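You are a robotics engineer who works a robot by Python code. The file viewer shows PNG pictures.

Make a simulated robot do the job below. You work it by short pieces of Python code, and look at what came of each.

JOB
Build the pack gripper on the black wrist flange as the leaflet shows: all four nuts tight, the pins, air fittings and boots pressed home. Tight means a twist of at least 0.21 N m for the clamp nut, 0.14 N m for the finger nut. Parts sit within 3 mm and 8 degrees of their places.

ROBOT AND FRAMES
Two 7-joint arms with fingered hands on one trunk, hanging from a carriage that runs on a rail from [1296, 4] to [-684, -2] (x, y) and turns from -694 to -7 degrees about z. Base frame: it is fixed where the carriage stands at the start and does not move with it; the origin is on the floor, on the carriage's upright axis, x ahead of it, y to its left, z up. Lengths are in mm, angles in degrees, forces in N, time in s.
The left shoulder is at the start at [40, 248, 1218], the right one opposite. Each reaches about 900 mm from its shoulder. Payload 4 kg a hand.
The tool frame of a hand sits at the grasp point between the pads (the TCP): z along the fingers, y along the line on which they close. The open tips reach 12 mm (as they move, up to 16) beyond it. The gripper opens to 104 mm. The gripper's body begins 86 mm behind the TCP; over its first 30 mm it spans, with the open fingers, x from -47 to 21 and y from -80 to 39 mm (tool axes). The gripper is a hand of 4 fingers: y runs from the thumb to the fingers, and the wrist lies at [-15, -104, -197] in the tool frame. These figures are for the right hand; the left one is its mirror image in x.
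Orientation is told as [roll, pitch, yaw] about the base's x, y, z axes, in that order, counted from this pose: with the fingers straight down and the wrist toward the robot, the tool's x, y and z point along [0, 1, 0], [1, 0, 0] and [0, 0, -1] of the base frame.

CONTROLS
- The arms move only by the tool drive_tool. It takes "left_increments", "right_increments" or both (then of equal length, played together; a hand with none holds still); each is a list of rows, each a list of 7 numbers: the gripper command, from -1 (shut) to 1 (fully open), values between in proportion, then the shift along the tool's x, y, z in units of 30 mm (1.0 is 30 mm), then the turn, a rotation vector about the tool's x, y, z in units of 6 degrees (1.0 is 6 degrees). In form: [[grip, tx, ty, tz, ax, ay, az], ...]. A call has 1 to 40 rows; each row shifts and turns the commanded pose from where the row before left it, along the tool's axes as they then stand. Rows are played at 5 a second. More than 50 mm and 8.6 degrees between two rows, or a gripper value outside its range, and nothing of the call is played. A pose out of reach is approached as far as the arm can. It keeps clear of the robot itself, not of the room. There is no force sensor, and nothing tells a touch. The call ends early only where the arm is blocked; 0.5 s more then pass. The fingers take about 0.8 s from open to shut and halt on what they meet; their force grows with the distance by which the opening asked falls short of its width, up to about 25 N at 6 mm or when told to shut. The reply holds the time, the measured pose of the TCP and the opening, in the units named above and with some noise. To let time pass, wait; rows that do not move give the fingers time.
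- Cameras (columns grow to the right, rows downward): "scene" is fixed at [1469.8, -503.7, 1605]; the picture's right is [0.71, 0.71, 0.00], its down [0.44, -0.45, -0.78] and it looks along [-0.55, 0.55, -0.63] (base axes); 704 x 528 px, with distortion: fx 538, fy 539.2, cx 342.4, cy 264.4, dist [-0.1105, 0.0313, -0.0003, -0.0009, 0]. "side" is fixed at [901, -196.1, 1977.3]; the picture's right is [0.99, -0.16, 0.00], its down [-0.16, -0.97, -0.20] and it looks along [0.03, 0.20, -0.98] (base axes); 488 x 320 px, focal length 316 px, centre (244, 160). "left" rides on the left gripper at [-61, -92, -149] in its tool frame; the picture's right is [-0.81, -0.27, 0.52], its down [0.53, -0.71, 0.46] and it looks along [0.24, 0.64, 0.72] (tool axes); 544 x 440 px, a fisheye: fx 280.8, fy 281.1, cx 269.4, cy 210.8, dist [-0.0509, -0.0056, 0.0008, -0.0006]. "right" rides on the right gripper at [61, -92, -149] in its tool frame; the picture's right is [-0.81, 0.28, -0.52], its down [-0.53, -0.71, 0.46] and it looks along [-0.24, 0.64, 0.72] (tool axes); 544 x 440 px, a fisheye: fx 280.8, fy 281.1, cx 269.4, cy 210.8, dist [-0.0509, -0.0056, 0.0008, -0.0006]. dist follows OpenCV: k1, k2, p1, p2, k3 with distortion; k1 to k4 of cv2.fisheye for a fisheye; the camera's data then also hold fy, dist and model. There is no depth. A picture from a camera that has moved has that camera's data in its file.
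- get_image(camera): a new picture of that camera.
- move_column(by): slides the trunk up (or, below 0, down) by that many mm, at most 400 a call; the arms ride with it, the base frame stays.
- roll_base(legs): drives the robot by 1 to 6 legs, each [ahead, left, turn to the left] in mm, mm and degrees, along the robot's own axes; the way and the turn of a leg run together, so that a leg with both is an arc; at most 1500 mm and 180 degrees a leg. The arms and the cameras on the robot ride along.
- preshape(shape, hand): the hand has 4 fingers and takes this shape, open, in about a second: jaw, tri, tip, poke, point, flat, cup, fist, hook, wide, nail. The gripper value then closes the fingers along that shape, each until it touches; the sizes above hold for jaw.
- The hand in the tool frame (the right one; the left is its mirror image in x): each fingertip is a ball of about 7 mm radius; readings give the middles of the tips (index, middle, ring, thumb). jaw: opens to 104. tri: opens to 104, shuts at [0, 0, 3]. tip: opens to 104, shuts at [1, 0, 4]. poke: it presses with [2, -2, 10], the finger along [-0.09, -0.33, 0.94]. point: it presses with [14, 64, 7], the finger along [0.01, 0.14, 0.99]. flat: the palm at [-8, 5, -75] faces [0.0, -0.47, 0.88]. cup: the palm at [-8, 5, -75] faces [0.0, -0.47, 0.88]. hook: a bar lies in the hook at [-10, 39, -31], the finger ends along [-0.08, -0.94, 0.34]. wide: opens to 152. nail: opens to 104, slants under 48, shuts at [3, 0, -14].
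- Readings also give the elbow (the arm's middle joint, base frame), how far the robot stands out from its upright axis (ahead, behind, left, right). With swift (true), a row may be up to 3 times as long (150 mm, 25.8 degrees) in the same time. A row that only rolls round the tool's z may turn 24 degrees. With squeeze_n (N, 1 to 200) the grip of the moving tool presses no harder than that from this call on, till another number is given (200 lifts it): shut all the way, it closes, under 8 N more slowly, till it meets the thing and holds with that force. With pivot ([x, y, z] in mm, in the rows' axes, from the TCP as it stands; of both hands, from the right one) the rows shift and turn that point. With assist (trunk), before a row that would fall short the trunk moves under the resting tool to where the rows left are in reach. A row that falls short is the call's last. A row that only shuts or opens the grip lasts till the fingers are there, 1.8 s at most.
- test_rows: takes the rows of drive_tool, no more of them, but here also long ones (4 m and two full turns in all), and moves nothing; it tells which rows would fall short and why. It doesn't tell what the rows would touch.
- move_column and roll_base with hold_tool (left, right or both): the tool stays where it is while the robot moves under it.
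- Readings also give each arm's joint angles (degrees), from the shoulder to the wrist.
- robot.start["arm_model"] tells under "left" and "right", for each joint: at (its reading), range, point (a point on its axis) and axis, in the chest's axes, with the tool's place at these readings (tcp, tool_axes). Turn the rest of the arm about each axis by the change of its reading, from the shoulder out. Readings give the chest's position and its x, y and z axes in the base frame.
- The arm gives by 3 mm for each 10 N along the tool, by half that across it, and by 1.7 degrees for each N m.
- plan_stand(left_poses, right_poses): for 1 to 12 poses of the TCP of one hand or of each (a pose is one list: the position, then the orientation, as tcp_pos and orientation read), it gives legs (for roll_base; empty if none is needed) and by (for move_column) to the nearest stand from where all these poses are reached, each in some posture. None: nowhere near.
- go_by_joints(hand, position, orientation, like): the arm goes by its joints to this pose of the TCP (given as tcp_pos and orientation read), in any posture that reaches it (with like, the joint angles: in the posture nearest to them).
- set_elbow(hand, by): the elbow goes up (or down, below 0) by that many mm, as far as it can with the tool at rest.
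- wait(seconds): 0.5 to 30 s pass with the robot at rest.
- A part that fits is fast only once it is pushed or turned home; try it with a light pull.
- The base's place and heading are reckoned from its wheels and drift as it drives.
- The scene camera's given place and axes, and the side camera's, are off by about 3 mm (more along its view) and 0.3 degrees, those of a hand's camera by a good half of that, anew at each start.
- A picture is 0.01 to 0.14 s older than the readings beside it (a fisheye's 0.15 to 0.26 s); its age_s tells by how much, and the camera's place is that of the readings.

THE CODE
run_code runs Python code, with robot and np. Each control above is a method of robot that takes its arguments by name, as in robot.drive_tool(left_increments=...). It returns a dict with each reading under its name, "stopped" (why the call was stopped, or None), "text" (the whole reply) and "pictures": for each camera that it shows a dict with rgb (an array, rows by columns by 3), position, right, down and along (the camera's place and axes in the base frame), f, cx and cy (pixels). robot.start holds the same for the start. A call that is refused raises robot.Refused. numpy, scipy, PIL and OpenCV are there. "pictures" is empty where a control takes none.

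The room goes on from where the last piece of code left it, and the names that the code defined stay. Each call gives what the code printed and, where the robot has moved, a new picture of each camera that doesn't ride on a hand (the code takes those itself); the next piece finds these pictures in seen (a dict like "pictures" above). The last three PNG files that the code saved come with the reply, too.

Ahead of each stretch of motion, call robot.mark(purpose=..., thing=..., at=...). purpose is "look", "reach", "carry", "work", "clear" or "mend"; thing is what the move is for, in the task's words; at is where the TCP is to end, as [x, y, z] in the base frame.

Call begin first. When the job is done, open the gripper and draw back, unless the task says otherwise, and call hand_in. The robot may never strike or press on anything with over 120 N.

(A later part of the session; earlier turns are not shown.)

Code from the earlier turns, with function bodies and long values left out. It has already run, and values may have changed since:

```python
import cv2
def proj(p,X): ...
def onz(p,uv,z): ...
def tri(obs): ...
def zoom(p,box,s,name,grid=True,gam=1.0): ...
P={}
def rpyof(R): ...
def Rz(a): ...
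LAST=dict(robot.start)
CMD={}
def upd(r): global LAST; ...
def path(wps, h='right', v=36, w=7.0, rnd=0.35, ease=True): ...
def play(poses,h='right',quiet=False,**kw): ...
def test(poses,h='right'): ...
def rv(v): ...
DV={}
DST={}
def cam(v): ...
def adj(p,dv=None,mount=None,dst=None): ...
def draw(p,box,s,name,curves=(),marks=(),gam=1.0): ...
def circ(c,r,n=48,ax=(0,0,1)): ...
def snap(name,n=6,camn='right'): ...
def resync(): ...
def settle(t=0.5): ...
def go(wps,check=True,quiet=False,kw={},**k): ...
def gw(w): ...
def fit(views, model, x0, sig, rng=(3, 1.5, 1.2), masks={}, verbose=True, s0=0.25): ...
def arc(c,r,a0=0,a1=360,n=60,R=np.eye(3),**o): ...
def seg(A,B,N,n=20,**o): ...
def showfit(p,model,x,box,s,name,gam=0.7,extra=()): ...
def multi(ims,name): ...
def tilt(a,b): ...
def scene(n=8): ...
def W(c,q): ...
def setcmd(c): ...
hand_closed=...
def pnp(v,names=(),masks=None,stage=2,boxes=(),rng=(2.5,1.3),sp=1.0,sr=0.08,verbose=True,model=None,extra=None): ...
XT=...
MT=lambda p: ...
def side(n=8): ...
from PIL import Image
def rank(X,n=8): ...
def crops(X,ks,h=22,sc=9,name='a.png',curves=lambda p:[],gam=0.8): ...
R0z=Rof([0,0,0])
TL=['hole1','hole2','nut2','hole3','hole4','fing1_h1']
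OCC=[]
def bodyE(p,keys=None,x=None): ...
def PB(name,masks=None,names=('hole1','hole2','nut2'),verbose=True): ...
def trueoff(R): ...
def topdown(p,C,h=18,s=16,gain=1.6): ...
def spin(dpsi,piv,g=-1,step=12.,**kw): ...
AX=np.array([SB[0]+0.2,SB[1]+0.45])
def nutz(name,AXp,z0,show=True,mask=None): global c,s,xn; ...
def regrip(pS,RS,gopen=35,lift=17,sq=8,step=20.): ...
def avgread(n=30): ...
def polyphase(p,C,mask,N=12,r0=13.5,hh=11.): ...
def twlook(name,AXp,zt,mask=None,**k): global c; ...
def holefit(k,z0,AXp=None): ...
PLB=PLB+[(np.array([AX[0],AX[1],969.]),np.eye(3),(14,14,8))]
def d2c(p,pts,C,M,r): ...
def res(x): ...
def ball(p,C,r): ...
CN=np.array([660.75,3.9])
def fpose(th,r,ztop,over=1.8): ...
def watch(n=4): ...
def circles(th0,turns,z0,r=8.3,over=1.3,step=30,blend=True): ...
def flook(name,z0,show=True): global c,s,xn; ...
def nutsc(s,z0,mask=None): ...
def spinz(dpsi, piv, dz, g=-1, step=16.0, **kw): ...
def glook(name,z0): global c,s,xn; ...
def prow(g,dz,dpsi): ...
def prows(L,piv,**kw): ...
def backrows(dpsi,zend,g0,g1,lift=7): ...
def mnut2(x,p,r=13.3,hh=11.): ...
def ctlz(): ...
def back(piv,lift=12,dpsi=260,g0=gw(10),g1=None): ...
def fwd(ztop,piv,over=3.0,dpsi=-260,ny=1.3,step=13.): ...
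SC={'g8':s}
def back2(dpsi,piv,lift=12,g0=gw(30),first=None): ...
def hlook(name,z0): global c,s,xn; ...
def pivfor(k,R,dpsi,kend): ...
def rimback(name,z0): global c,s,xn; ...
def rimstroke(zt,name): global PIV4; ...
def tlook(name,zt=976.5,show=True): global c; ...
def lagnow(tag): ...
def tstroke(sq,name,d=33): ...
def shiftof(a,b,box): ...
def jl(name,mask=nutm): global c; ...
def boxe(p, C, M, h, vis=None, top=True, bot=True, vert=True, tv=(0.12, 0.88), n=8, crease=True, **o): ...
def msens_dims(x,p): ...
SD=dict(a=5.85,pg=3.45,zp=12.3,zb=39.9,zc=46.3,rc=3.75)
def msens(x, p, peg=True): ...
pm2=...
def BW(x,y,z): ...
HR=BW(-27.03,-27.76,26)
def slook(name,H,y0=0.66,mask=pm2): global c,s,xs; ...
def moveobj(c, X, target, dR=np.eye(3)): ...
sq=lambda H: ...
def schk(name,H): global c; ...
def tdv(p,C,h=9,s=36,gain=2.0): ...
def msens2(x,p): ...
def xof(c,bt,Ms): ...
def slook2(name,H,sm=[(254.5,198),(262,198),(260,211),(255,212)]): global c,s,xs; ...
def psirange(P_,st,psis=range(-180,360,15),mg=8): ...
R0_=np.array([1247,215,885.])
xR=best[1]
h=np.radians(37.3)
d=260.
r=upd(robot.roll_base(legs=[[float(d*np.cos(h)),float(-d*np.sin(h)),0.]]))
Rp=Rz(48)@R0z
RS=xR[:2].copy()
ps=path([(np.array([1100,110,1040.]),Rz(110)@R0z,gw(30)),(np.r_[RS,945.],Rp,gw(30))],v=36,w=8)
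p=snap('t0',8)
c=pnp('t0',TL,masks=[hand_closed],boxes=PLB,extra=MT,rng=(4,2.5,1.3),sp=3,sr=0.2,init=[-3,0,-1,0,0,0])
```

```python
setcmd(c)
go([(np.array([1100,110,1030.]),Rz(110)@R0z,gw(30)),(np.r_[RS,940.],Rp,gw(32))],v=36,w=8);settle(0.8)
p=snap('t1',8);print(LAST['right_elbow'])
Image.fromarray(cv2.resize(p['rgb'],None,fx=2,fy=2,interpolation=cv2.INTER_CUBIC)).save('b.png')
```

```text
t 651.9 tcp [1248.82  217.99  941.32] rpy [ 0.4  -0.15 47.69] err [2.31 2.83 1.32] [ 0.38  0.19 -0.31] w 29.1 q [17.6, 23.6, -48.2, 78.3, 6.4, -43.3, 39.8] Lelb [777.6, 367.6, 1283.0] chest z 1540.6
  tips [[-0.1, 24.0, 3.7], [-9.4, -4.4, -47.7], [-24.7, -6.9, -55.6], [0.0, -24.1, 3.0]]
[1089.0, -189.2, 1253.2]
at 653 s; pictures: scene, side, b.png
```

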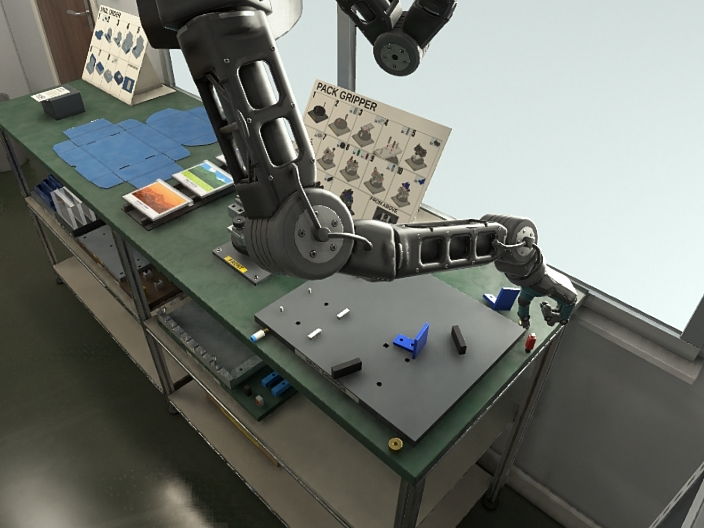

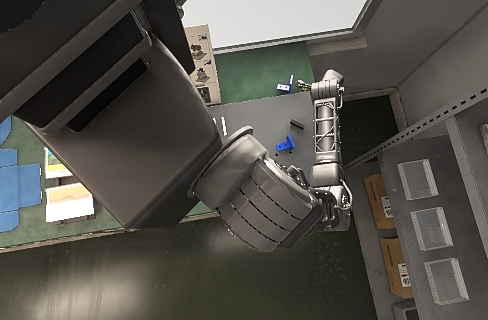

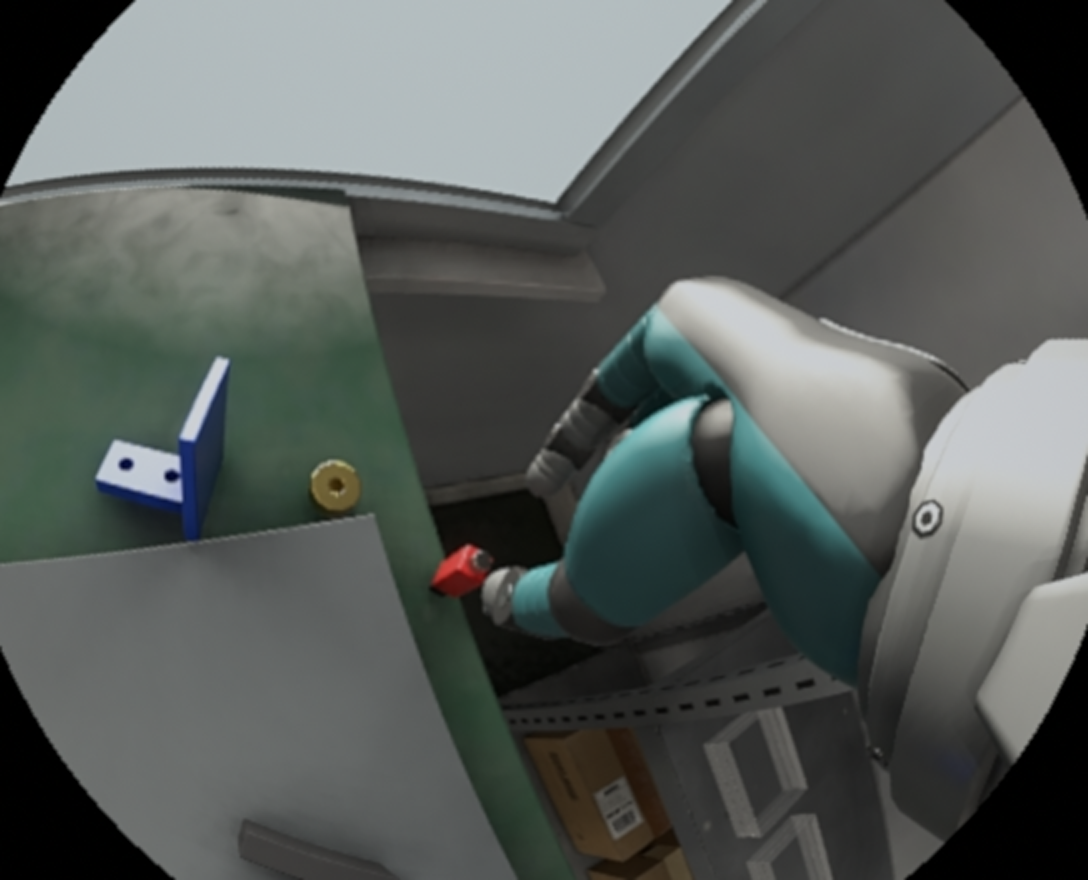

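```python
print(XT)
msens.y0=48;msens.c0=R0_
def tabP(name,extra,init=(0,0,-0.7,0,0,0),masks=None,names=(),**k):
    return pnp(name,list(names),masks=masks or [hand_closed],boxes=[],extra=extra,model=lambda p:[],rng=(4,2.5,1.3),sp=2,init=list(init),**k)
c=tabP('t1',lambda p:MT(p)+msens2(xR,p),init=(-1,-2,-0.7,0,0,0))
s=scene(16)
xr=fit([c],msens2,xR,[2,2,0.3,0.1,0.1,6],rng=(3,2,1.2),verbose=False);print(xr,'in tool',c['R'].T@(xr[:3]+[0,0,39.9]-c['tcp']))
u=proj(c,R0_)[0].astype(int)
multi([showfit(c,msens2,xr,(u[0]-30,u[1]-30,u[0]+30,u[1]+30),10,'a.png'),draw(c,(40,170,270,440),2.4,'a.png',[q[0] for q in MT(c)])],'a.png')
```

```text
[-199.24  201.66 -172.96  167.51  878.51    0.21]
t1 dv [ 1.48 -0.59 -0.83 -0.    0.02 -0.01] sd [0.38 0.16 0.84] edges 92 0.15 pts {} tcp [1250.06  217.45  939.67] rpy [ 0.26 -0.33 47.8 ]
[1247.12  215.29  860.4     0.01    0.01   47.57] in tool [ 0.55 -3.81 39.35]
at 653 s; pictures: a.png
```

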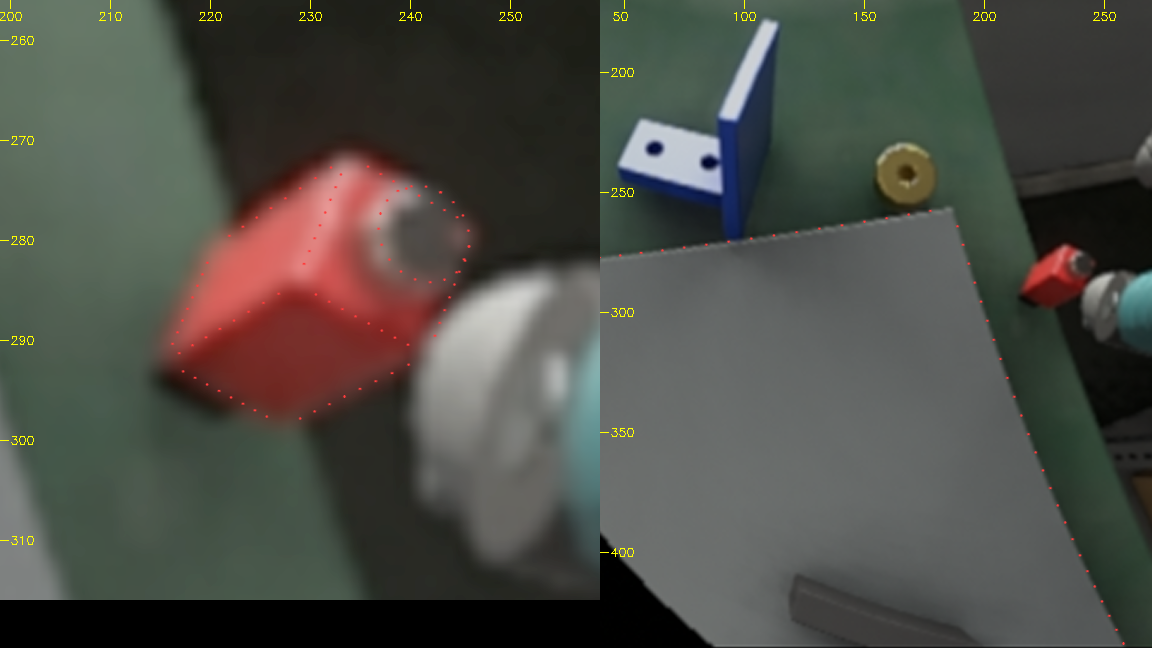

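```python
setcmd(c);RS=xr[:2]+[-0.3,0.3];Rp=Rz(47.5)@R0z;PC=np.array([0.4,-0.5,0]);pt=np.r_[RS,894.8]-Rp@PC
robot.mark(purpose='reach',thing='red sensor',at=[float(v) for v in pt])
play([(pt+[0,0,z],Rp,gw(32)) for z in (39,30,20,11,4,0)],quiet=True);settle(0.8)
snap('t2',8);s=scene(16)
c=tabP('t2',lambda p:MT(p),init=DV['t1'])
pm=[(262,228),(283,205),(320,205),(320,330),(238,330),(238,292),(250,283),(281,283),(283,250),(270,250),(262,244)]
xr2=fit([c],msens,xr,[2,2,0.5,0.1,0.1,6],masks={0:[pm]},rng=(3,2,1.2),verbose=False);print(xr2,'in tool',c['R'].T@(xr2[:3]+[0,0,39.9]-c['tcp']),LAST['right_fingertips'])
xr3=fit([c,cam('t1'),s],msens,xr,[2,2,0.5,0.1,0.1,6],masks={0:[pm]},rng=(3,2,1.2),verbose=False);print(xr3,'in tool',c['R'].T@(xr3[:3]+[0,0,39.9]-c['tcp']))
us=proj(s,R0_)[0].astype(int)
multi([showfit(c,msens,xr2,(215,215,305,305),7,'a.png'),showfit(s,msens,xr3,(us[0]-20,us[1]-22,us[0]+20,us[1]+20),15,'a.png',extra=[(ball(s,W(c,LAST['right_fingertips'][i]),5.5),(0,255,0)) for i in(0,3)])],'a.png')
```

```text
t2 dv [ 1.75 -0.22 -0.56  0.    0.02 -0.04] sd [0.83 0.63 1.71] edges 41 0.05 pts {} tcp [1247.29  214.48  896.6 ] rpy [-0.18  0.29 47.81]
[1246.97  214.99  860.72   -0.01    0.04   46.29] in tool [ 0.56  0.14 -4.02] [[-0.1, 24.0, 3.7], [-9.4, -4.4, -47.7], [-24.7, -6.9, -55.6], [0.0, -24.1, 3.0]]
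[1246.72  215.02  861.     -0.04    0.07   46.64] in tool [ 0.77 -0.01 -4.3 ]
at 655 s; pictures: scene, side, a.png
```

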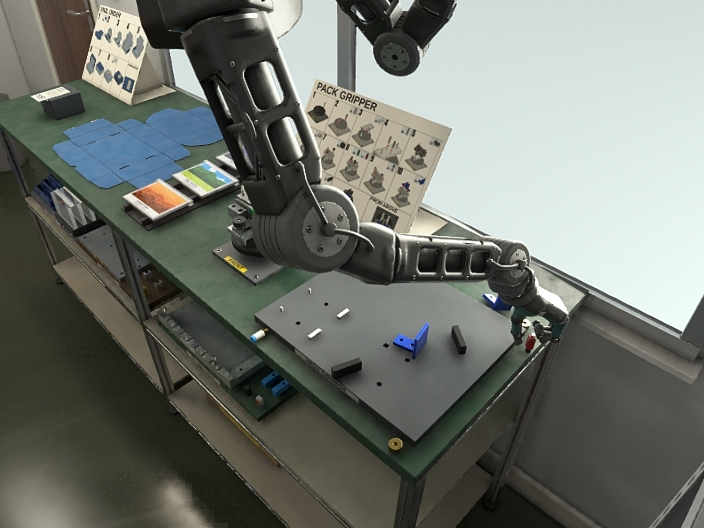

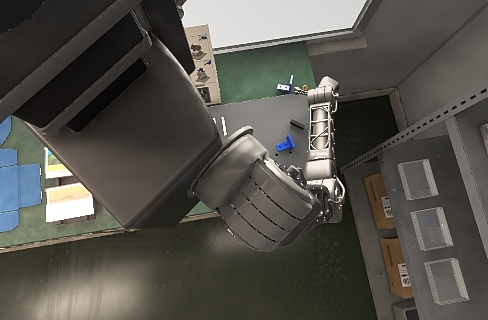

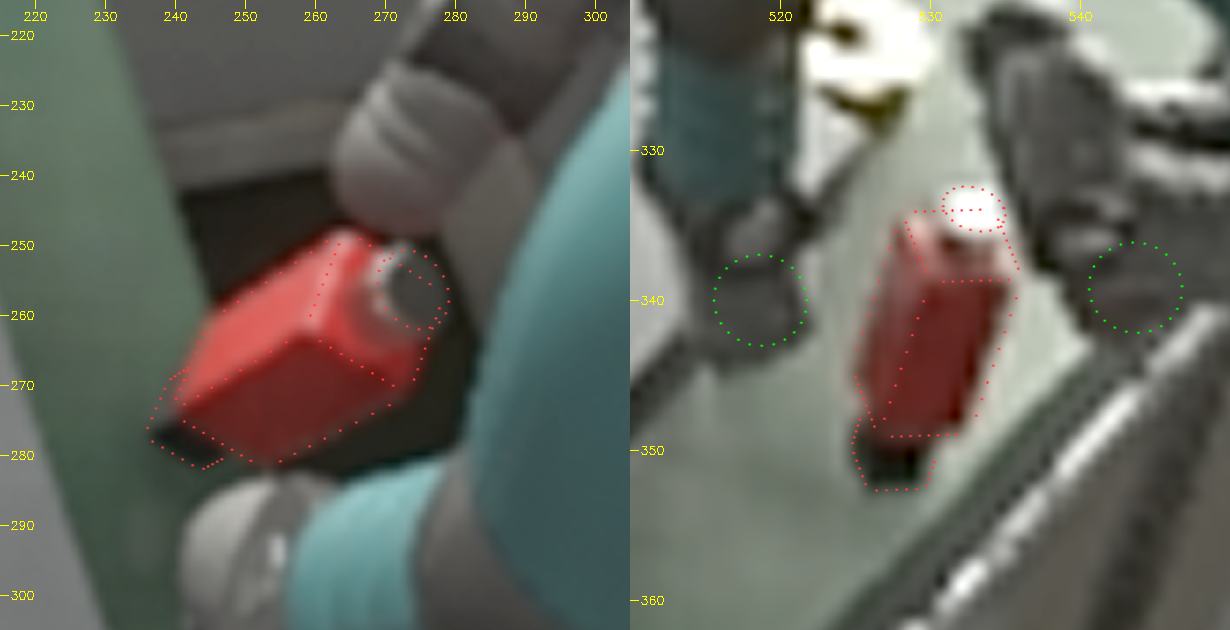

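```python
pt=CMD['right'][0]+[0.2,0.3,-1.2]
robot.mark(purpose='carry',thing='red sensor',at=[634.,28.,1020.])
play([(pt,Rp,gw(22)),(pt,Rp,-1.),(pt,Rp,-1.)],squeeze_n=5,quiet=True);print(LAST['right_grip_width'],LAST['right_fingertips'])
play([(pt+[-0.1*z,0,z],Rp,-1.) for z in (3,10,19,26)]);settle(0.8)
snap('t3',8);s=scene(16);c=tabP('t3',lambda p:MT(p),init=DV['t2'])
B0=W(c,[0.6,-0.5,34.6]);msens.c0=B0+[0,0,25];msens.y0=47
xs3=fit([c],msens,[*B0,0,0,47],[2,2,0.4,3,3,4],masks={0:[pm2]},rng=(3,2,1.2),verbose=False);print(xs3,'in tool',c['R'].T@(xs3[:3]-c['tcp']),LAST['right_fingertips'])
us=proj(s,B0+[0,0,25])[0].astype(int)
multi([showfit(c,msens,xs3,(215,215,305,305),7,'a.png'),showfit(s,msens,xs3,(us[0]-20,us[1]-20,us[0]+20,us[1]+20),15,'a.png')],'a.png')
for psi in (0,180):
    Rq=Rz(psi+0.66)@R0z;pe=HR+[0,0,42]
    ps=path([(np.array([1150,130,1010.]),Rz(47 if psi==0 else 70)@R0z,-1),(np.array([760,0,1068.]),Rz(15 if psi==0 else 160)@R0z,-1),(pe+[10,0,45],Rq,-1),(pe,Rq,-1)],v=36,w=8);print(psi,len(ps));test(ps)
```

```text
6.5 [[0.8, 11.2, 4.6], [-7.7, -3.1, -54.1], [-24.8, -7.4, -62.3], [0.0, -10.9, 2.8]]
t 658.3 tcp [1244.07  215.85  920.22] rpy [-0.19  0.17 47.9 ] err [-0.98 -0.14  0.62] [-0.25 -0.02  0.4 ] w 6.5 q [16.9, 21.6, -48.0, 74.7, 4.3, -41.3, 39.9] Lelb [776.8, 367.1, 1286.3] chest z 1540.5
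  tips [[0.8, 11.2, 4.6], [-7.6, -2.3, -56.1], [-25.3, -5.3, -64.2], [0.0, -10.9, 2.8]]
t3 dv [ 0.94 -0.48 -1.    0.    0.04 -0.08] sd [0.78 0.57 1.76] edges 44 0.08 pts {} tcp [1245.01  215.65  919.24] rpy [-0.15  0.18 47.85]
[1243.81  215.18  884.64   -0.16    3.31   48.38] in tool [ 0.67 -1.05 34.61] [[1.4, 12.4, 4.0], [-7.6, -2.3, -56.1], [-25.3, -5.3, -64.2], [-0.1, -10.2, 2.9]]
0 22
every row is in reach
right fingertips at the last pose, as now bent (base frame): [[644.0, 26.0, 1016.0], [631.0, 17.0, 1077.0], [628.0, 0.0, 1084.0], [622.0, 24.0, 1017.0]]
180 22
every row is in reach
right fingertips at the last pose, as now bent (base frame): [[620.0, 23.0, 1016.0], [634.0, 33.0, 1077.0], [637.0, 50.0, 1084.0], [642.0, 25.0, 1017.0]]
at 659 s; pictures: scene, side, a.png
```

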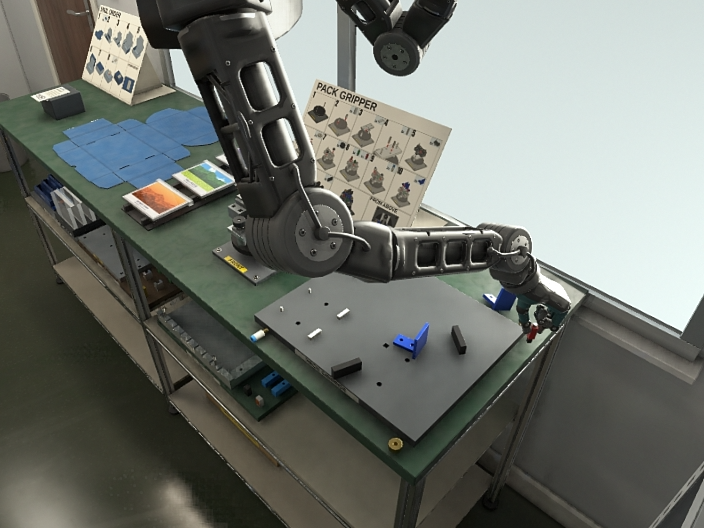

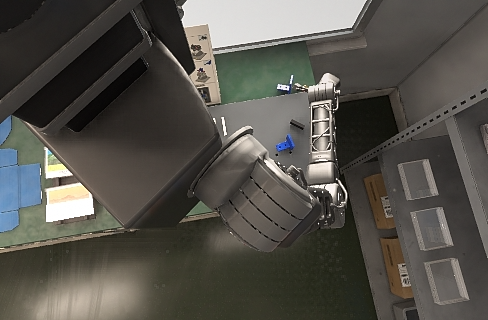

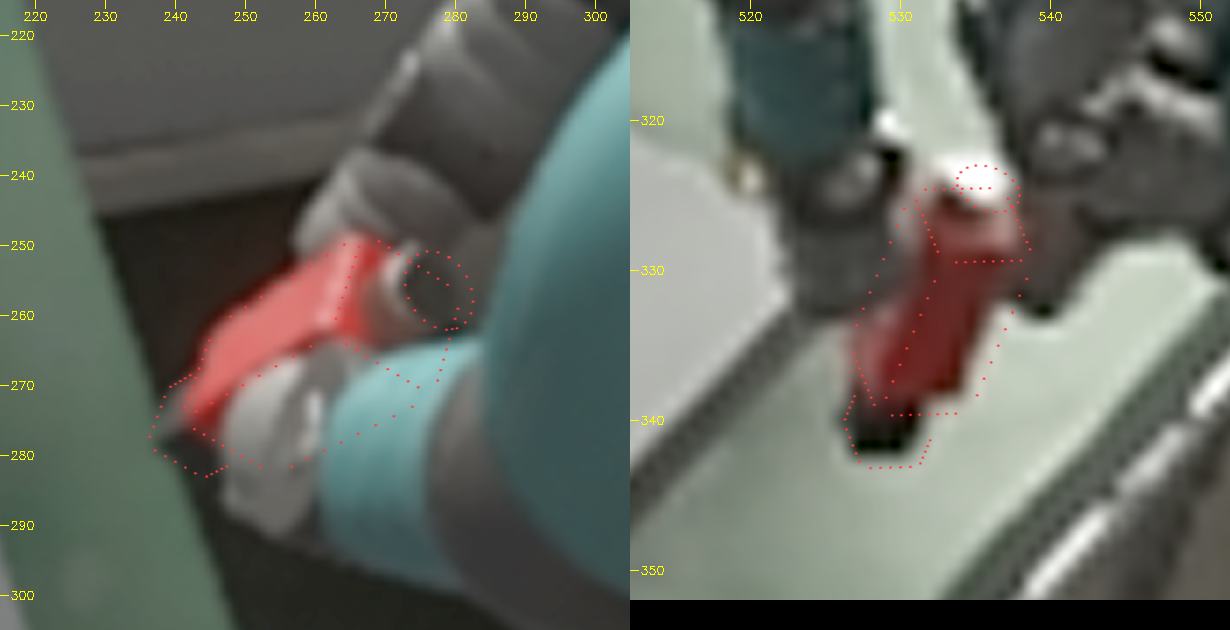

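```python
setcmd(c);bt=c['R'].T@(xs3[:3]-c['tcp']);Ms=c['R'].T@tilt(xs3[3],xs3[4])@Rz(xs3[5])
Rq=Rz(0.66)@Ms.T;pe=HR+[0,0,17]-Rq@bt;print(rpyof(Rq),pe)
go([(np.array([1150,130,1010.]),Rz(45)@R0z,-1),(np.array([760,-5,1066.]),Rz(12)@R0z,-1),(pe+[10,-4,38],Rq,-1),(pe,Rq,-1)],v=33,w=8);settle(1.0);print(LAST['right_elbow'])
p=snap('t4',8);s=scene(16)
Image.fromarray(cv2.resize(p['rgb'],None,fx=2,fy=2,interpolation=cv2.INTER_CUBIC)).save('b.png')
OCC.append((np.array([27.03,-27.76,43.]),np.array([7,7,18.])));print(OCC,PLB)
```

```text
[-2.5  -2.16  0.16] [ 633.92   28.29 1027.98]
t 664.8 tcp [ 631.8    29.27 1029.54] rpy [-2.21 -2.34  0.1 ] err [-2.11  0.98  1.57] [ 0.28 -0.18 -0.05] w 0.1 q [-38.1, -4.7, -85.5, 80.6, -69.6, -108.3, 122.7] Lelb [777.4, 365.8, 1282.3] chest z 1540.7
  tips [[2.0, 5.1, 4.1], [-7.6, -2.3, -56.1], [-25.3, -5.3, -64.2], [-0.9, -5.2, 3.0]]
[741.0, -247.5, 1286.4]
[([0, 52, 18], (13, 13, 8)), (array([ 27.03, -27.76,  43.  ]), array([ 7.,  7., 18.]))] [(array([660.49,  55.64, 945.5 ]), array([[ 1., -0.,  0.],
       [ 0.,  1.,  0.],
       [ 0.,  0.,  1.]]), (30, 68, 6)), (array([660.88,  55.54, 970.44]), array([[ 1.  , -0.01, -0.  ],
       [ 0.01,  1.  , -0.  ],
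       [ 0.  ,  0.  ,  1.  ]]), (61, 17, 22)), (array([661.2 ,  28.56, 963.38]), array([[ 1.  , -0.01, -0.  ],
       [ 0.01,  1.  , -0.  ],
       [ 0.  ,  0.  ,  1.  ]]), (61, 12, 14)), (array([660.9 ,  55.58, 954.44]), array([[ 1.  , -0.01, -0.  ],
       [ 0.01,  1.  , -0.  ],
       [ 0.  ,  0.  ,  1.  ]]), (14, 65, 5)), (array([ 710.86,   56.04, 1002.48]), array([[ 1.  , -0.01, -0.  ],
       [ 0.01,  1.  , -0.  ],
       [ 0.  ,  0.  ,  1.  ]]), (4, 4, 14)), (array([ 610.87,   54.89, 1002.41]), array([[ 1.  , -0.01, -0.  ],
       [ 0.01,  1.  , -0.  ],
       [ 0.  ,  0.  ,  1.  ]]), (4, 4, 14)), (array([660.51, 108.14, 969.  ]), array([[1., 0., 0.],
       [0., 1., 0.],
       [0., 0., 1.]]), (14, 14, 8))]
at 666 s; pictures: scene, side, b.png
```

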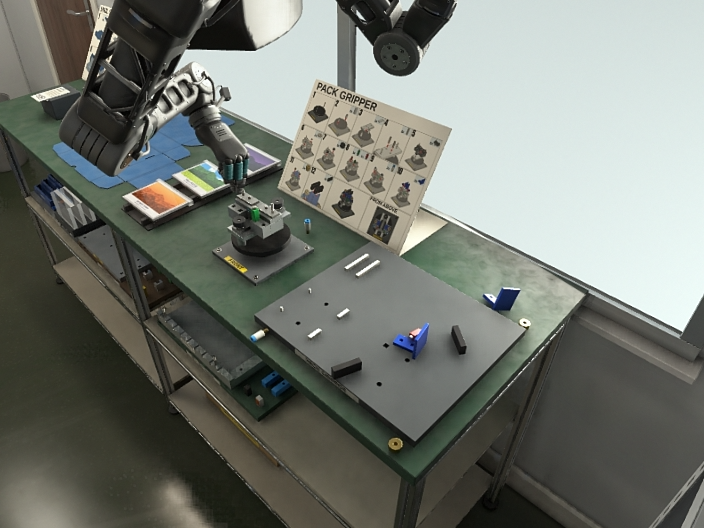

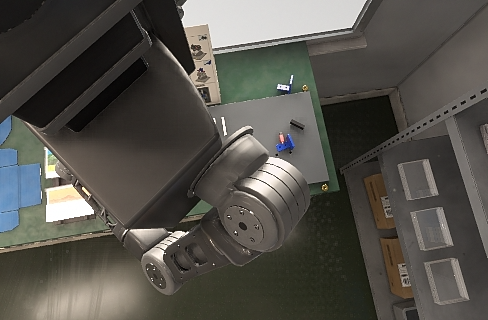

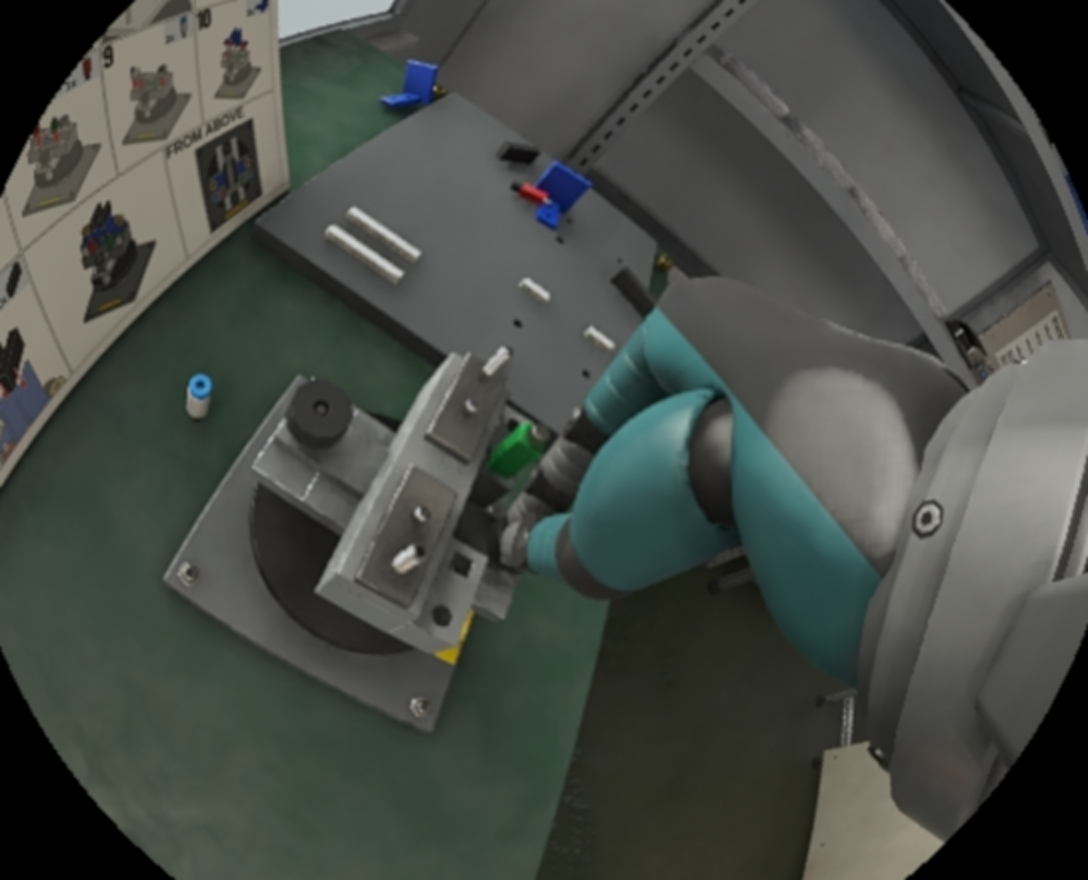

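```python
sd=side(16);c=PB('t4',masks=[hand_closed],names=('hole1','hole2'))
X=np.array([1088,85,885.]);u=proj(s,X)[0].astype(int);sd['stand']=0
sdc=adj(sd,DV.get('D',DV.get('side')));u2=proj(sdc,X)[0].astype(int);u3=proj(c,X)[0].astype(int)
print([k for k in DV if len(k)==1 or k=='side'])
multi([zoom(s,(u[0]-28,u[1]-24,u[0]+28,u[1]+32),11,'a.png',gam=0.8),zoom(SC['g8'],(u[0]-28,u[1]-24,u[0]+28,u[1]+32),11,'a.png',gam=0.8)],'a.png')
multi([zoom(sd,(u2[0]-20,u2[1]-20,u2[0]+20,u2[1]+20),15,'b.png',gam=0.8),zoom(c,(u3[0]-25,u3[1]-25,u3[0]+35,u3[1]+25),12,'b.png',gam=0.7)],'b.png')
```

```text
t4 dv [ 1.27 -1.67 -0.53  0.06  0.02  0.  ] sd [0.12 0.12 0.19] edges 260 0.17 pts {'hole2': (-0.1, -0.1)} tcp [ 633.05   27.32 1029.21] rpy [-2.17 -2.19  0.19]
['D', 'S']
at 666 s; pictures: a.png, b.png
```

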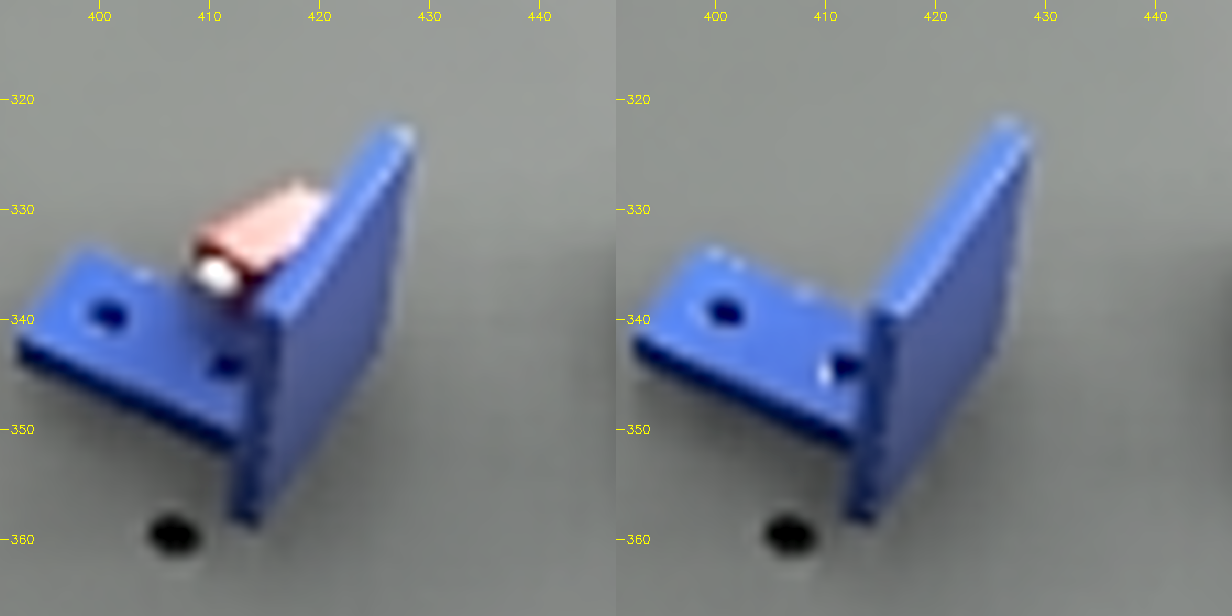

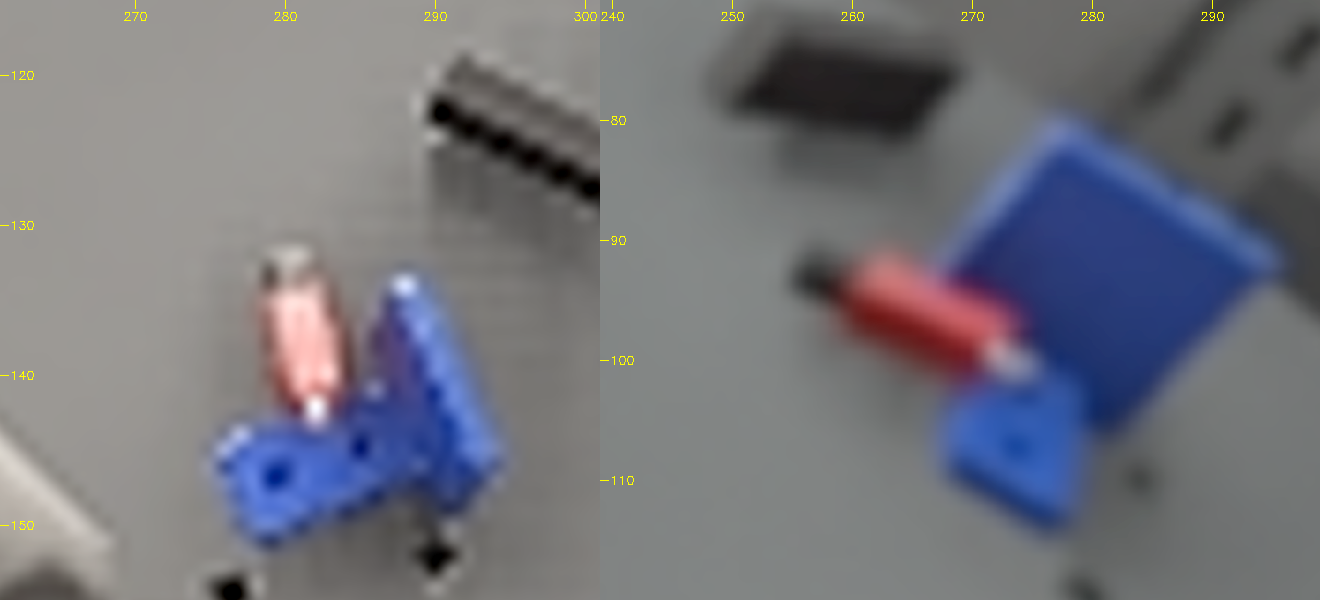

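```python
F1=np.array([1092,60,895.]);rk=rank(F1,14)
for r_ in rk: print(r_,r_[1] in DV)
crops(F1,[r_[1] for r_ in rk[:8]],h=55,sc=3,name='a.png',gam=0.7)
F2=np.array([1140,276,880.]);crops(F2,['t1','t2','t3'],h=65,sc=3.5,name='b.png',gam=0.7)
print(P['fing1_h1'],P['fing1_h2'],P['fing2_h1'],P['fing2_h2'],[P['hole%d'%i] for i in range(1,6)])
```

```text
(242, 'b3', array([305., 430.]), array([176.,  49.])) True
(247, 'R3', array([221., 380.]), array([170.,  68.])) True
(247, 'R4', array([221., 376.]), array([172.,  68.])) True
(276, 'w13', array([224.,  66.]), array([-168.,   29.])) True
(276, 'w14', array([223.,  66.]), array([-168.,   29.])) True
(279, 'w2', array([281., 119.]), array([174.,  31.])) True
(282, 'b1', array([274., 422.]), array([176.,  56.])) True
(282, 'w12', array([217.,  77.]), array([-168.,   31.])) True
(283, 'w15', array([216.,  77.]), array([-168.,   31.])) True
(287, 'w3', array([274., 128.]), array([173.,  33.])) True
(302, 'w1', array([258., 148.]), array([174.,  39.])) True
(313, 'm1', array([406., 351.]), array([-162.,   32.])) True
(360, 'q6', array([315.,  91.]), array([-143.,   22.])) True
(361, 'q7', array([315.,  91.]), array([-143.,   22.])) False
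[1071.33   52.52  885.62] [1090.    59.   882.5] [1118.19  283.96  872.45] [1139.96  277.23  872.51] [array([899.76, -47.9 , 878.2 ]), array([899.1 ,  27.35, 878.17]), array([1056.64,   27.66,  878.2 ]), array([1106.55,   27.94,  878.2 ]), array([1106.93,  -47.56,  878.2 ])]
at 666 s; pictures: a.png, b.png
```

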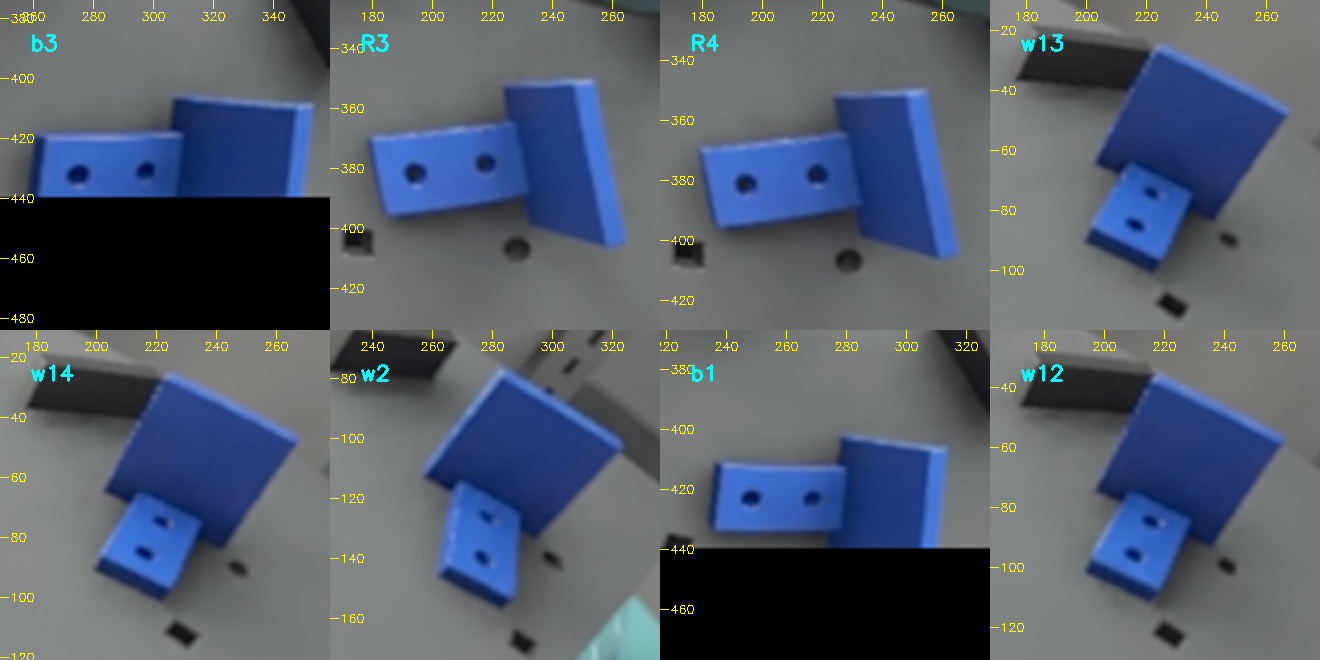

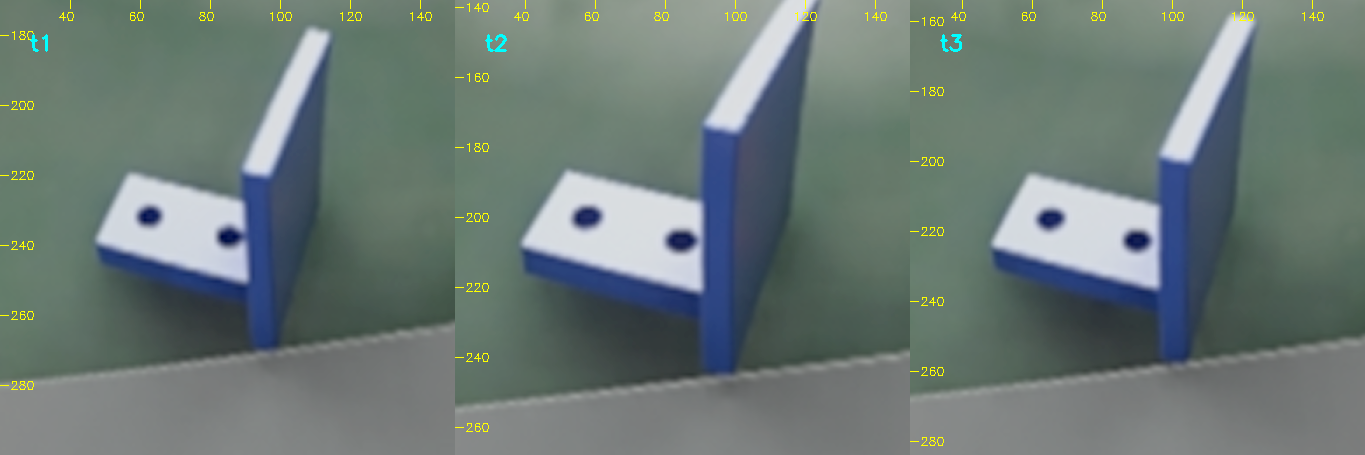

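```python
FD=np.array([11.,33.,11.5,7.,5.5,25.,48.,3.2,3.0,22.])  # tail, blade inner face, foot half width, foot thickness, blade thickness, blade half width, height, r1, r2, hole pitch
def segvis(p,A,B,N,n,boxes,**o):
    X,Nn,o=seg(A,B,N,n,**o);return (X,Nn,o)
def hidden(p,X,boxes):
    o=p['position'];h=np.zeros(len(X),bool)
    for C,M,hs in boxes:
        a=(X-C)@M;d=(o-X)@M;hs=np.array(hs)-0.25
        with np.errstate(divide='ignore',invalid='ignore'):
            t1=(-hs-a)/d;t2=(hs-a)/d
        tn=np.minimum(t1,t2).max(1);tf=np.maximum(t1,t2).min(1);h|=(tf>np.maximum(tn,0.002))&(tn<1)
    return h
def fingparts(x,D):
    M=tilt(x[3],x[4])@Rz(x[5]);O=np.array(x[:3]);a,xb,fw,ft,bt_,bw,bh,r1,r2,hp=D
    return M,O,[(O+M@[(xb-a)/2,0,ft/2],M,[(xb+a)/2,fw,ft/2]),(O+M@[xb+bt_/2,0,bh/2],M,[bt_/2,bw,bh/2])]
def prune(L,keep): 
    out=[]
    for (X,N,o),k in zip(L,keep):
        if k.sum()>=4: out.append((X[k],N[k],o))
    return out
class Fing:
    def __init__(s,x0,D=None,occ=(),free=False): s.x0=np.array(x0,float);s.D=FD if D is None else D;s.occ=list(occ);s.free=free;s.K={}
    def raw(s,x,p,D):
        M,O,B=fingparts(x,D);M0,O0,B0=fingparts(s.x0,s.D);L=[]
        for (C,_,h),(C0,_,h0) in zip(B,B0): L+=boxe(p,C,M,h,vis=M0.T@(p['position']-C0),n=12,thr=2.5)
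        if (p['position']-O0)@M0[:,2]>0.25*np.linalg.norm(p['position']-O0): L+=[arc(O+M@[0,0,D[3]],D[7],0,360,20,M,pol=1,thr=4),arc(O+M@[D[9],0,D[3]],D[8],0,360,20,M,pol=1,thr=4)]
        return L
    def __call__(s,x,p):
        key=tuple(np.round(p['position'],0)) if not hasattr(s,'key') else s.key
        if key not in s.K:
            M0,O0,B0=fingparts(s.x0,s.D);s.K[key]=[~hidden(p,q[0],B0+s.occ) for q in s.raw(s.x0,p,s.D)]
        return prune(s.raw(x,p,x[6:] if s.free else s.D),s.K[key])
ks=['R3','R4','w13','w2','w12','w1','b1','w3']
x0=np.r_[1071.3,52.5,878.4,0,0,13,FD];m=Fing(x0[:6],free=True)
x=fit([cam(k) for k in ks]+[SC['g8']],m,x0,[2,2,.15,.1,.1,4,3,3,2,1,2,3,5,.5,.5,.5],rng=(5,3,2,1.3),verbose=False);print(x)
m=Fing(x[:6],x[6:],free=True);x=fit([cam(k) for k in ks]+[SC['g8']],m,x,[2,2,.15,.1,.1,4,3,3,2,1,2,3,5,.5,.5,.5],rng=(2,1.3),verbose=False);print(x)
FD=x[6:].copy();xF1=x[:6].copy()
crops(F1,ks[:7]+[SC['g8']],h=50,sc=3.3,name='a.png',gam=0.7,curves=lambda p:[q[0] for q in m(x,p)])
# lying sensor
Xa=tri([(s,(410.6,335.6)),(sdc,(282.1,142.3)),(c,(273.6,100.3))]);print(Xa)
print(onz(sdc,(280.3,132.2),884.5),onz(c,(255.6,92.5),884.5))
```

```text
Traceback (most recent call last):
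  File "code33", line 38, in fit
    s=least_squares(f,x,x_scale=np.minimum(sig,1));x=s.x
  File "code33", line 34, in f
    for X,N,o in model(x,p):
                 ~~~~~^^^^^
  File "code259", line 31, in __call__
    return prune(s.raw(x,p,x[6:] if s.free else s.D),s.K[key])
  File "code259", line 18, in prune
    if k.sum()>=4: out.append((X[k],N[k],o))
                               ~^^^
IndexError: boolean index did not match indexed array along axis 0; size of axis is 12 but size of corresponding boolean axis is 20
at 666 s; pictures: none, as the robot has not moved
```

```python
def boxe(p,C,M,h,vis=None,hv=None,top=True,bot=True,vert=True,tv=(0.12,0.88),n=8,crease=True,**o):
    C=np.array(C,float);h=np.array(h,float);hv=h if hv is None else hv;v=M.T@(p['position']-C) if vis is None else vis;out=[]
    for ax in range(3):
        i,j=[k for k in range(3) if k!=ax]
        for si in(1,-1):
            for sj in(1,-1):
                fi=si*v[i]>hv[i]+0.06*np.linalg.norm(v);fj=sj*v[j]>hv[j]+0.06*np.linalg.norm(v)
                if not(fi or fj) or (fi and fj and not crease): continue
                if ax==2 and not vert: continue
                if ax!=2 and ((sj==1 and not top) or (sj==-1 and not bot)): continue
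                A=np.zeros(3);A[i]=si*h[i];A[j]=sj*h[j];B=A.copy();t0,t1=tv if ax==2 else (0.15,0.85)
                A[ax]=-h[ax]+2*h[ax]*t0;B[ax]=-h[ax]+2*h[ax]*t1;e=np.zeros(3);e[ax]=1
                N=np.cross(e,v-A);N/=np.linalg.norm(N);N*=np.sign(N[i]*si+N[j]*sj+1e-9)
                out.append(seg(C+M@A,C+M@B,M@N,n,**o))
    return out
def raw(s,x,p,D):
    M,O,B=fingparts(x,D);M0,O0,B0=fingparts(s.x0,s.D);L=[]
    for (C,_,h),(C0,_,h0) in zip(B,B0): L+=boxe(p,C,M,h,vis=M0.T@(p['position']-C0),hv=h0,n=12,thr=2.5)
    if (p['position']-O0)@M0[:,2]>0.25*np.linalg.norm(p['position']-O0): L+=[arc(O+M@[0,0,D[3]],D[7],0,360,20,M,pol=1,thr=4),arc(O+M@[D[9],0,D[3]],D[8],0,360,20,M,pol=1,thr=4)]
    return L
Fing.raw=raw
ks=['R3','R4','w13','w2','w12','w1','b1','w3']
x0=np.r_[1071.3,52.5,878.4,0,0,13,FD];m=Fing(x0[:6],free=True)
x=fit([cam(k) for k in ks]+[SC['g8']],m,x0,[2,2,.15,.1,.1,4,3,3,2,1,2,3,5,.5,.5,.5],rng=(5,3,2,1.3),verbose=False);print(x)
m=Fing(x[:6],x[6:],free=True);x=fit([cam(k) for k in ks]+[SC['g8']],m,x,[2,2,.15,.1,.1,4,3,3,2,1,2,3,5,.5,.5,.5],rng=(2,1.3),verbose=False);print(x)
FD=x[6:].copy();xF1=x[:6].copy()
crops(F1,ks[:7]+[SC['g8']],h=50,sc=3.3,name='a.png',gam=0.7,curves=lambda p:[q[0] for q in m(x,p)])
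Xa=tri([(s,(410.6,335.6)),(sdc,(282.1,142.3)),(c,(273.6,100.3))]);print(Xa)
print(onz(sdc,(280.3,132.2),884.5),onz(c,(255.6,92.5),884.5))
```

```text
[1071.65   52.34  878.91    0.01   -0.1    12.35   11.16   34.06   11.91    6.26    0.05   23.35   49.05    2.96    2.95   21.92]
[1071.63   52.35  879.07   -0.01   -0.14   12.31   11.22   34.11   11.92    6.12    0.03   23.33   48.87    2.95    2.95   21.89]
(array([1083.36,   62.18,  894.16]), [array([-0.8,  1.3]), array([-0.3, -0.8]), array([ 0.6, -0.3])])
[1086.09   99.56  884.5 ] [1078.11  104.11  884.5 ]
at 666 s; pictures: a.png
```

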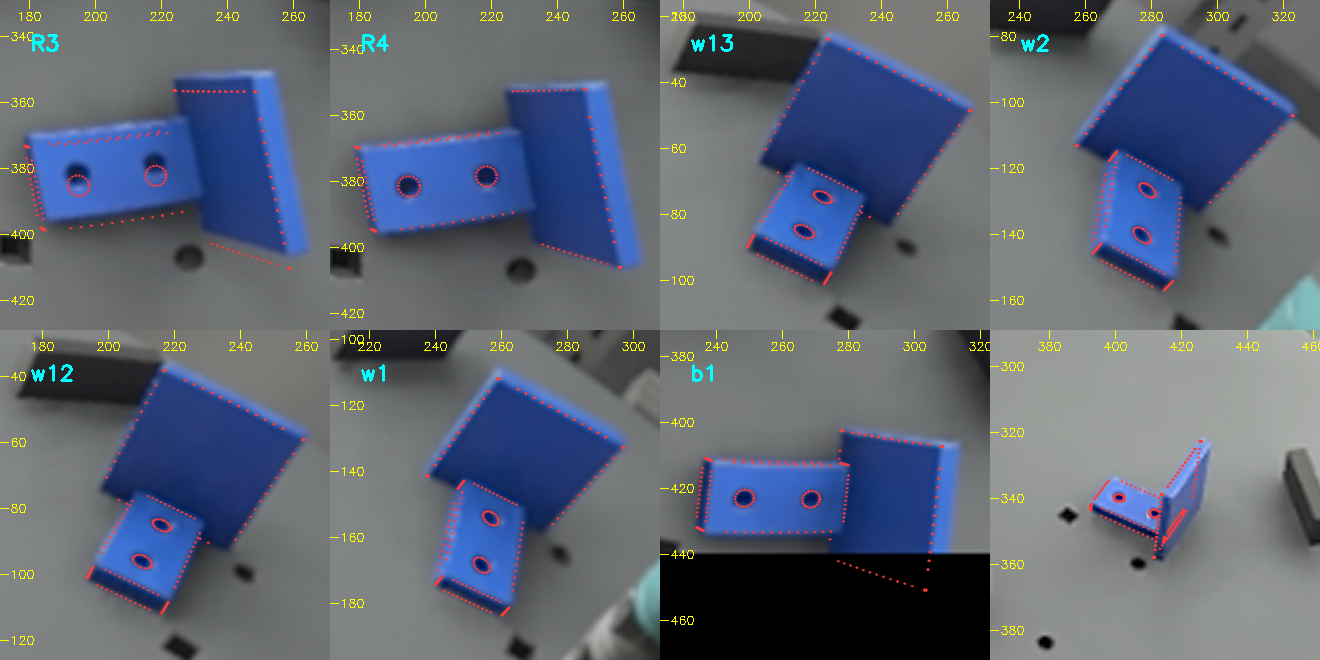

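```python
ks=['R4','w13','w2','w12','w1','b1','w3'];x[10]=6
m=Fing(x[:6],x[6:],free=True);x=fit([cam(k) for k in ks]+[SC['g8']],m,x,[2,2,.3,.1,.1,4,3,3,2,1,.5,3,5,.5,.5,.5],rng=(1.5,1.2,1.0),verbose=False);print(x)
FD=x[6:].copy();xF1=x[:6].copy()
class Sens:
    # x: peg bottom centre + small rotation vector (deg) about M0
    def __init__(s,B0,M0,occ=(),peg=True): s.B0=np.array(B0,float);s.M0=M0;s.occ=list(occ);s.K={};s.peg=peg
    def parts(s,B,M):
        a,pg,zp,zb,zc,rc=[SD[k] for k in('a','pg','zp','zb','zc','rc')]
        return [(B+M[:,2]*(zp+zb)/2,M,[a,a,(zb-zp)/2]),(B+M[:,2]*zp/2,M,[pg,pg,zp/2]),(B+M[:,2]*(zb+zc)/2,M,[rc*.85,rc*.85,(zc-zb)/2])]
    def pose(s,x): return np.array(x[:3]),rv(x[3:6])@s.M0
    def raw(s,x,p):
        B,M=s.pose(x);Q=s.parts(B,M);Q0=s.parts(s.B0,s.M0);L=boxe(p,*Q[0],vis=s.M0.T@(p['position']-Q0[0][0]),n=10,thr=2.5)
        if s.peg: L+=boxe(p,*Q[1],vis=s.M0.T@(p['position']-Q0[1][0]),top=False,crease=False,n=8,pol=1,thr=2.5)
        v=p['position']-s.B0
        if v@s.M0[:,2]>0.2*np.linalg.norm(v): L.append(arc(B+M[:,2]*SD['zc'],SD['rc'],0,360,20,M,thr=4))
        return L
    def __call__(s,x,p):
        key=tuple(np.round(p['position'],0))
        if key not in s.K: s.K[key]=[~hidden(p,q[0],s.parts(s.B0,s.M0)+s.occ) for q in s.raw(np.r_[s.B0,0,0,0],p)]
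        return prune(s.raw(x,p),s.K[key])
def frame(z,xh):
    z=np.array(z,float);z/=np.linalg.norm(z);xh=np.array(xh,float);xh=xh-z*(z@xh);xh/=np.linalg.norm(xh);return np.stack([xh,np.cross(z,xh),z],1)
T=np.array([1083.4,62.2,893.5]);B0=np.array([1083,107,882.5]);M0=frame(T-B0,[1,0,0]);B0=T-M0[:,2]*46.3
occ=fingparts(xF1,FD)[2]
for it in range(2):
    ms=Sens(B0,M0,occ);x=fit([s,sdc,c],ms,np.r_[B0,0,0,0],[3,3,1.5,5,3,6],rng=(2,1.5,1.2),verbose=False);B0,M0=ms.pose(x);print(B0,M0[:,2],M0[:,0],'top',B0+46.3*M0[:,2])
ms=Sens(B0,M0,occ);mf=Fing(xF1)
crops(B0+23*M0[:,2],[s,sdc,c],h=20,sc=10,name='b.png',gam=0.7,curves=lambda p:[q[0] for q in ms(np.r_[B0,0,0,0],p)]+[(q[0],(0,255,255)) for q in mf(xF1,p)])
```

```text
[1071.49   52.39  879.23    0.14   -0.18   12.35   11.23   33.91   11.94    6.09    6.26   23.36   49.24    2.96    2.93   21.84]
[1083.26  105.08  882.67] [ 0.03 -0.98  0.22] [1.   0.04 0.02] top [1084.87   59.91  892.69]
[1082.93  105.07  882.72] [ 0.05 -0.98  0.21] [1.   0.06 0.04] top [1085.29   59.91  892.63]
at 666 s; pictures: b.png
```

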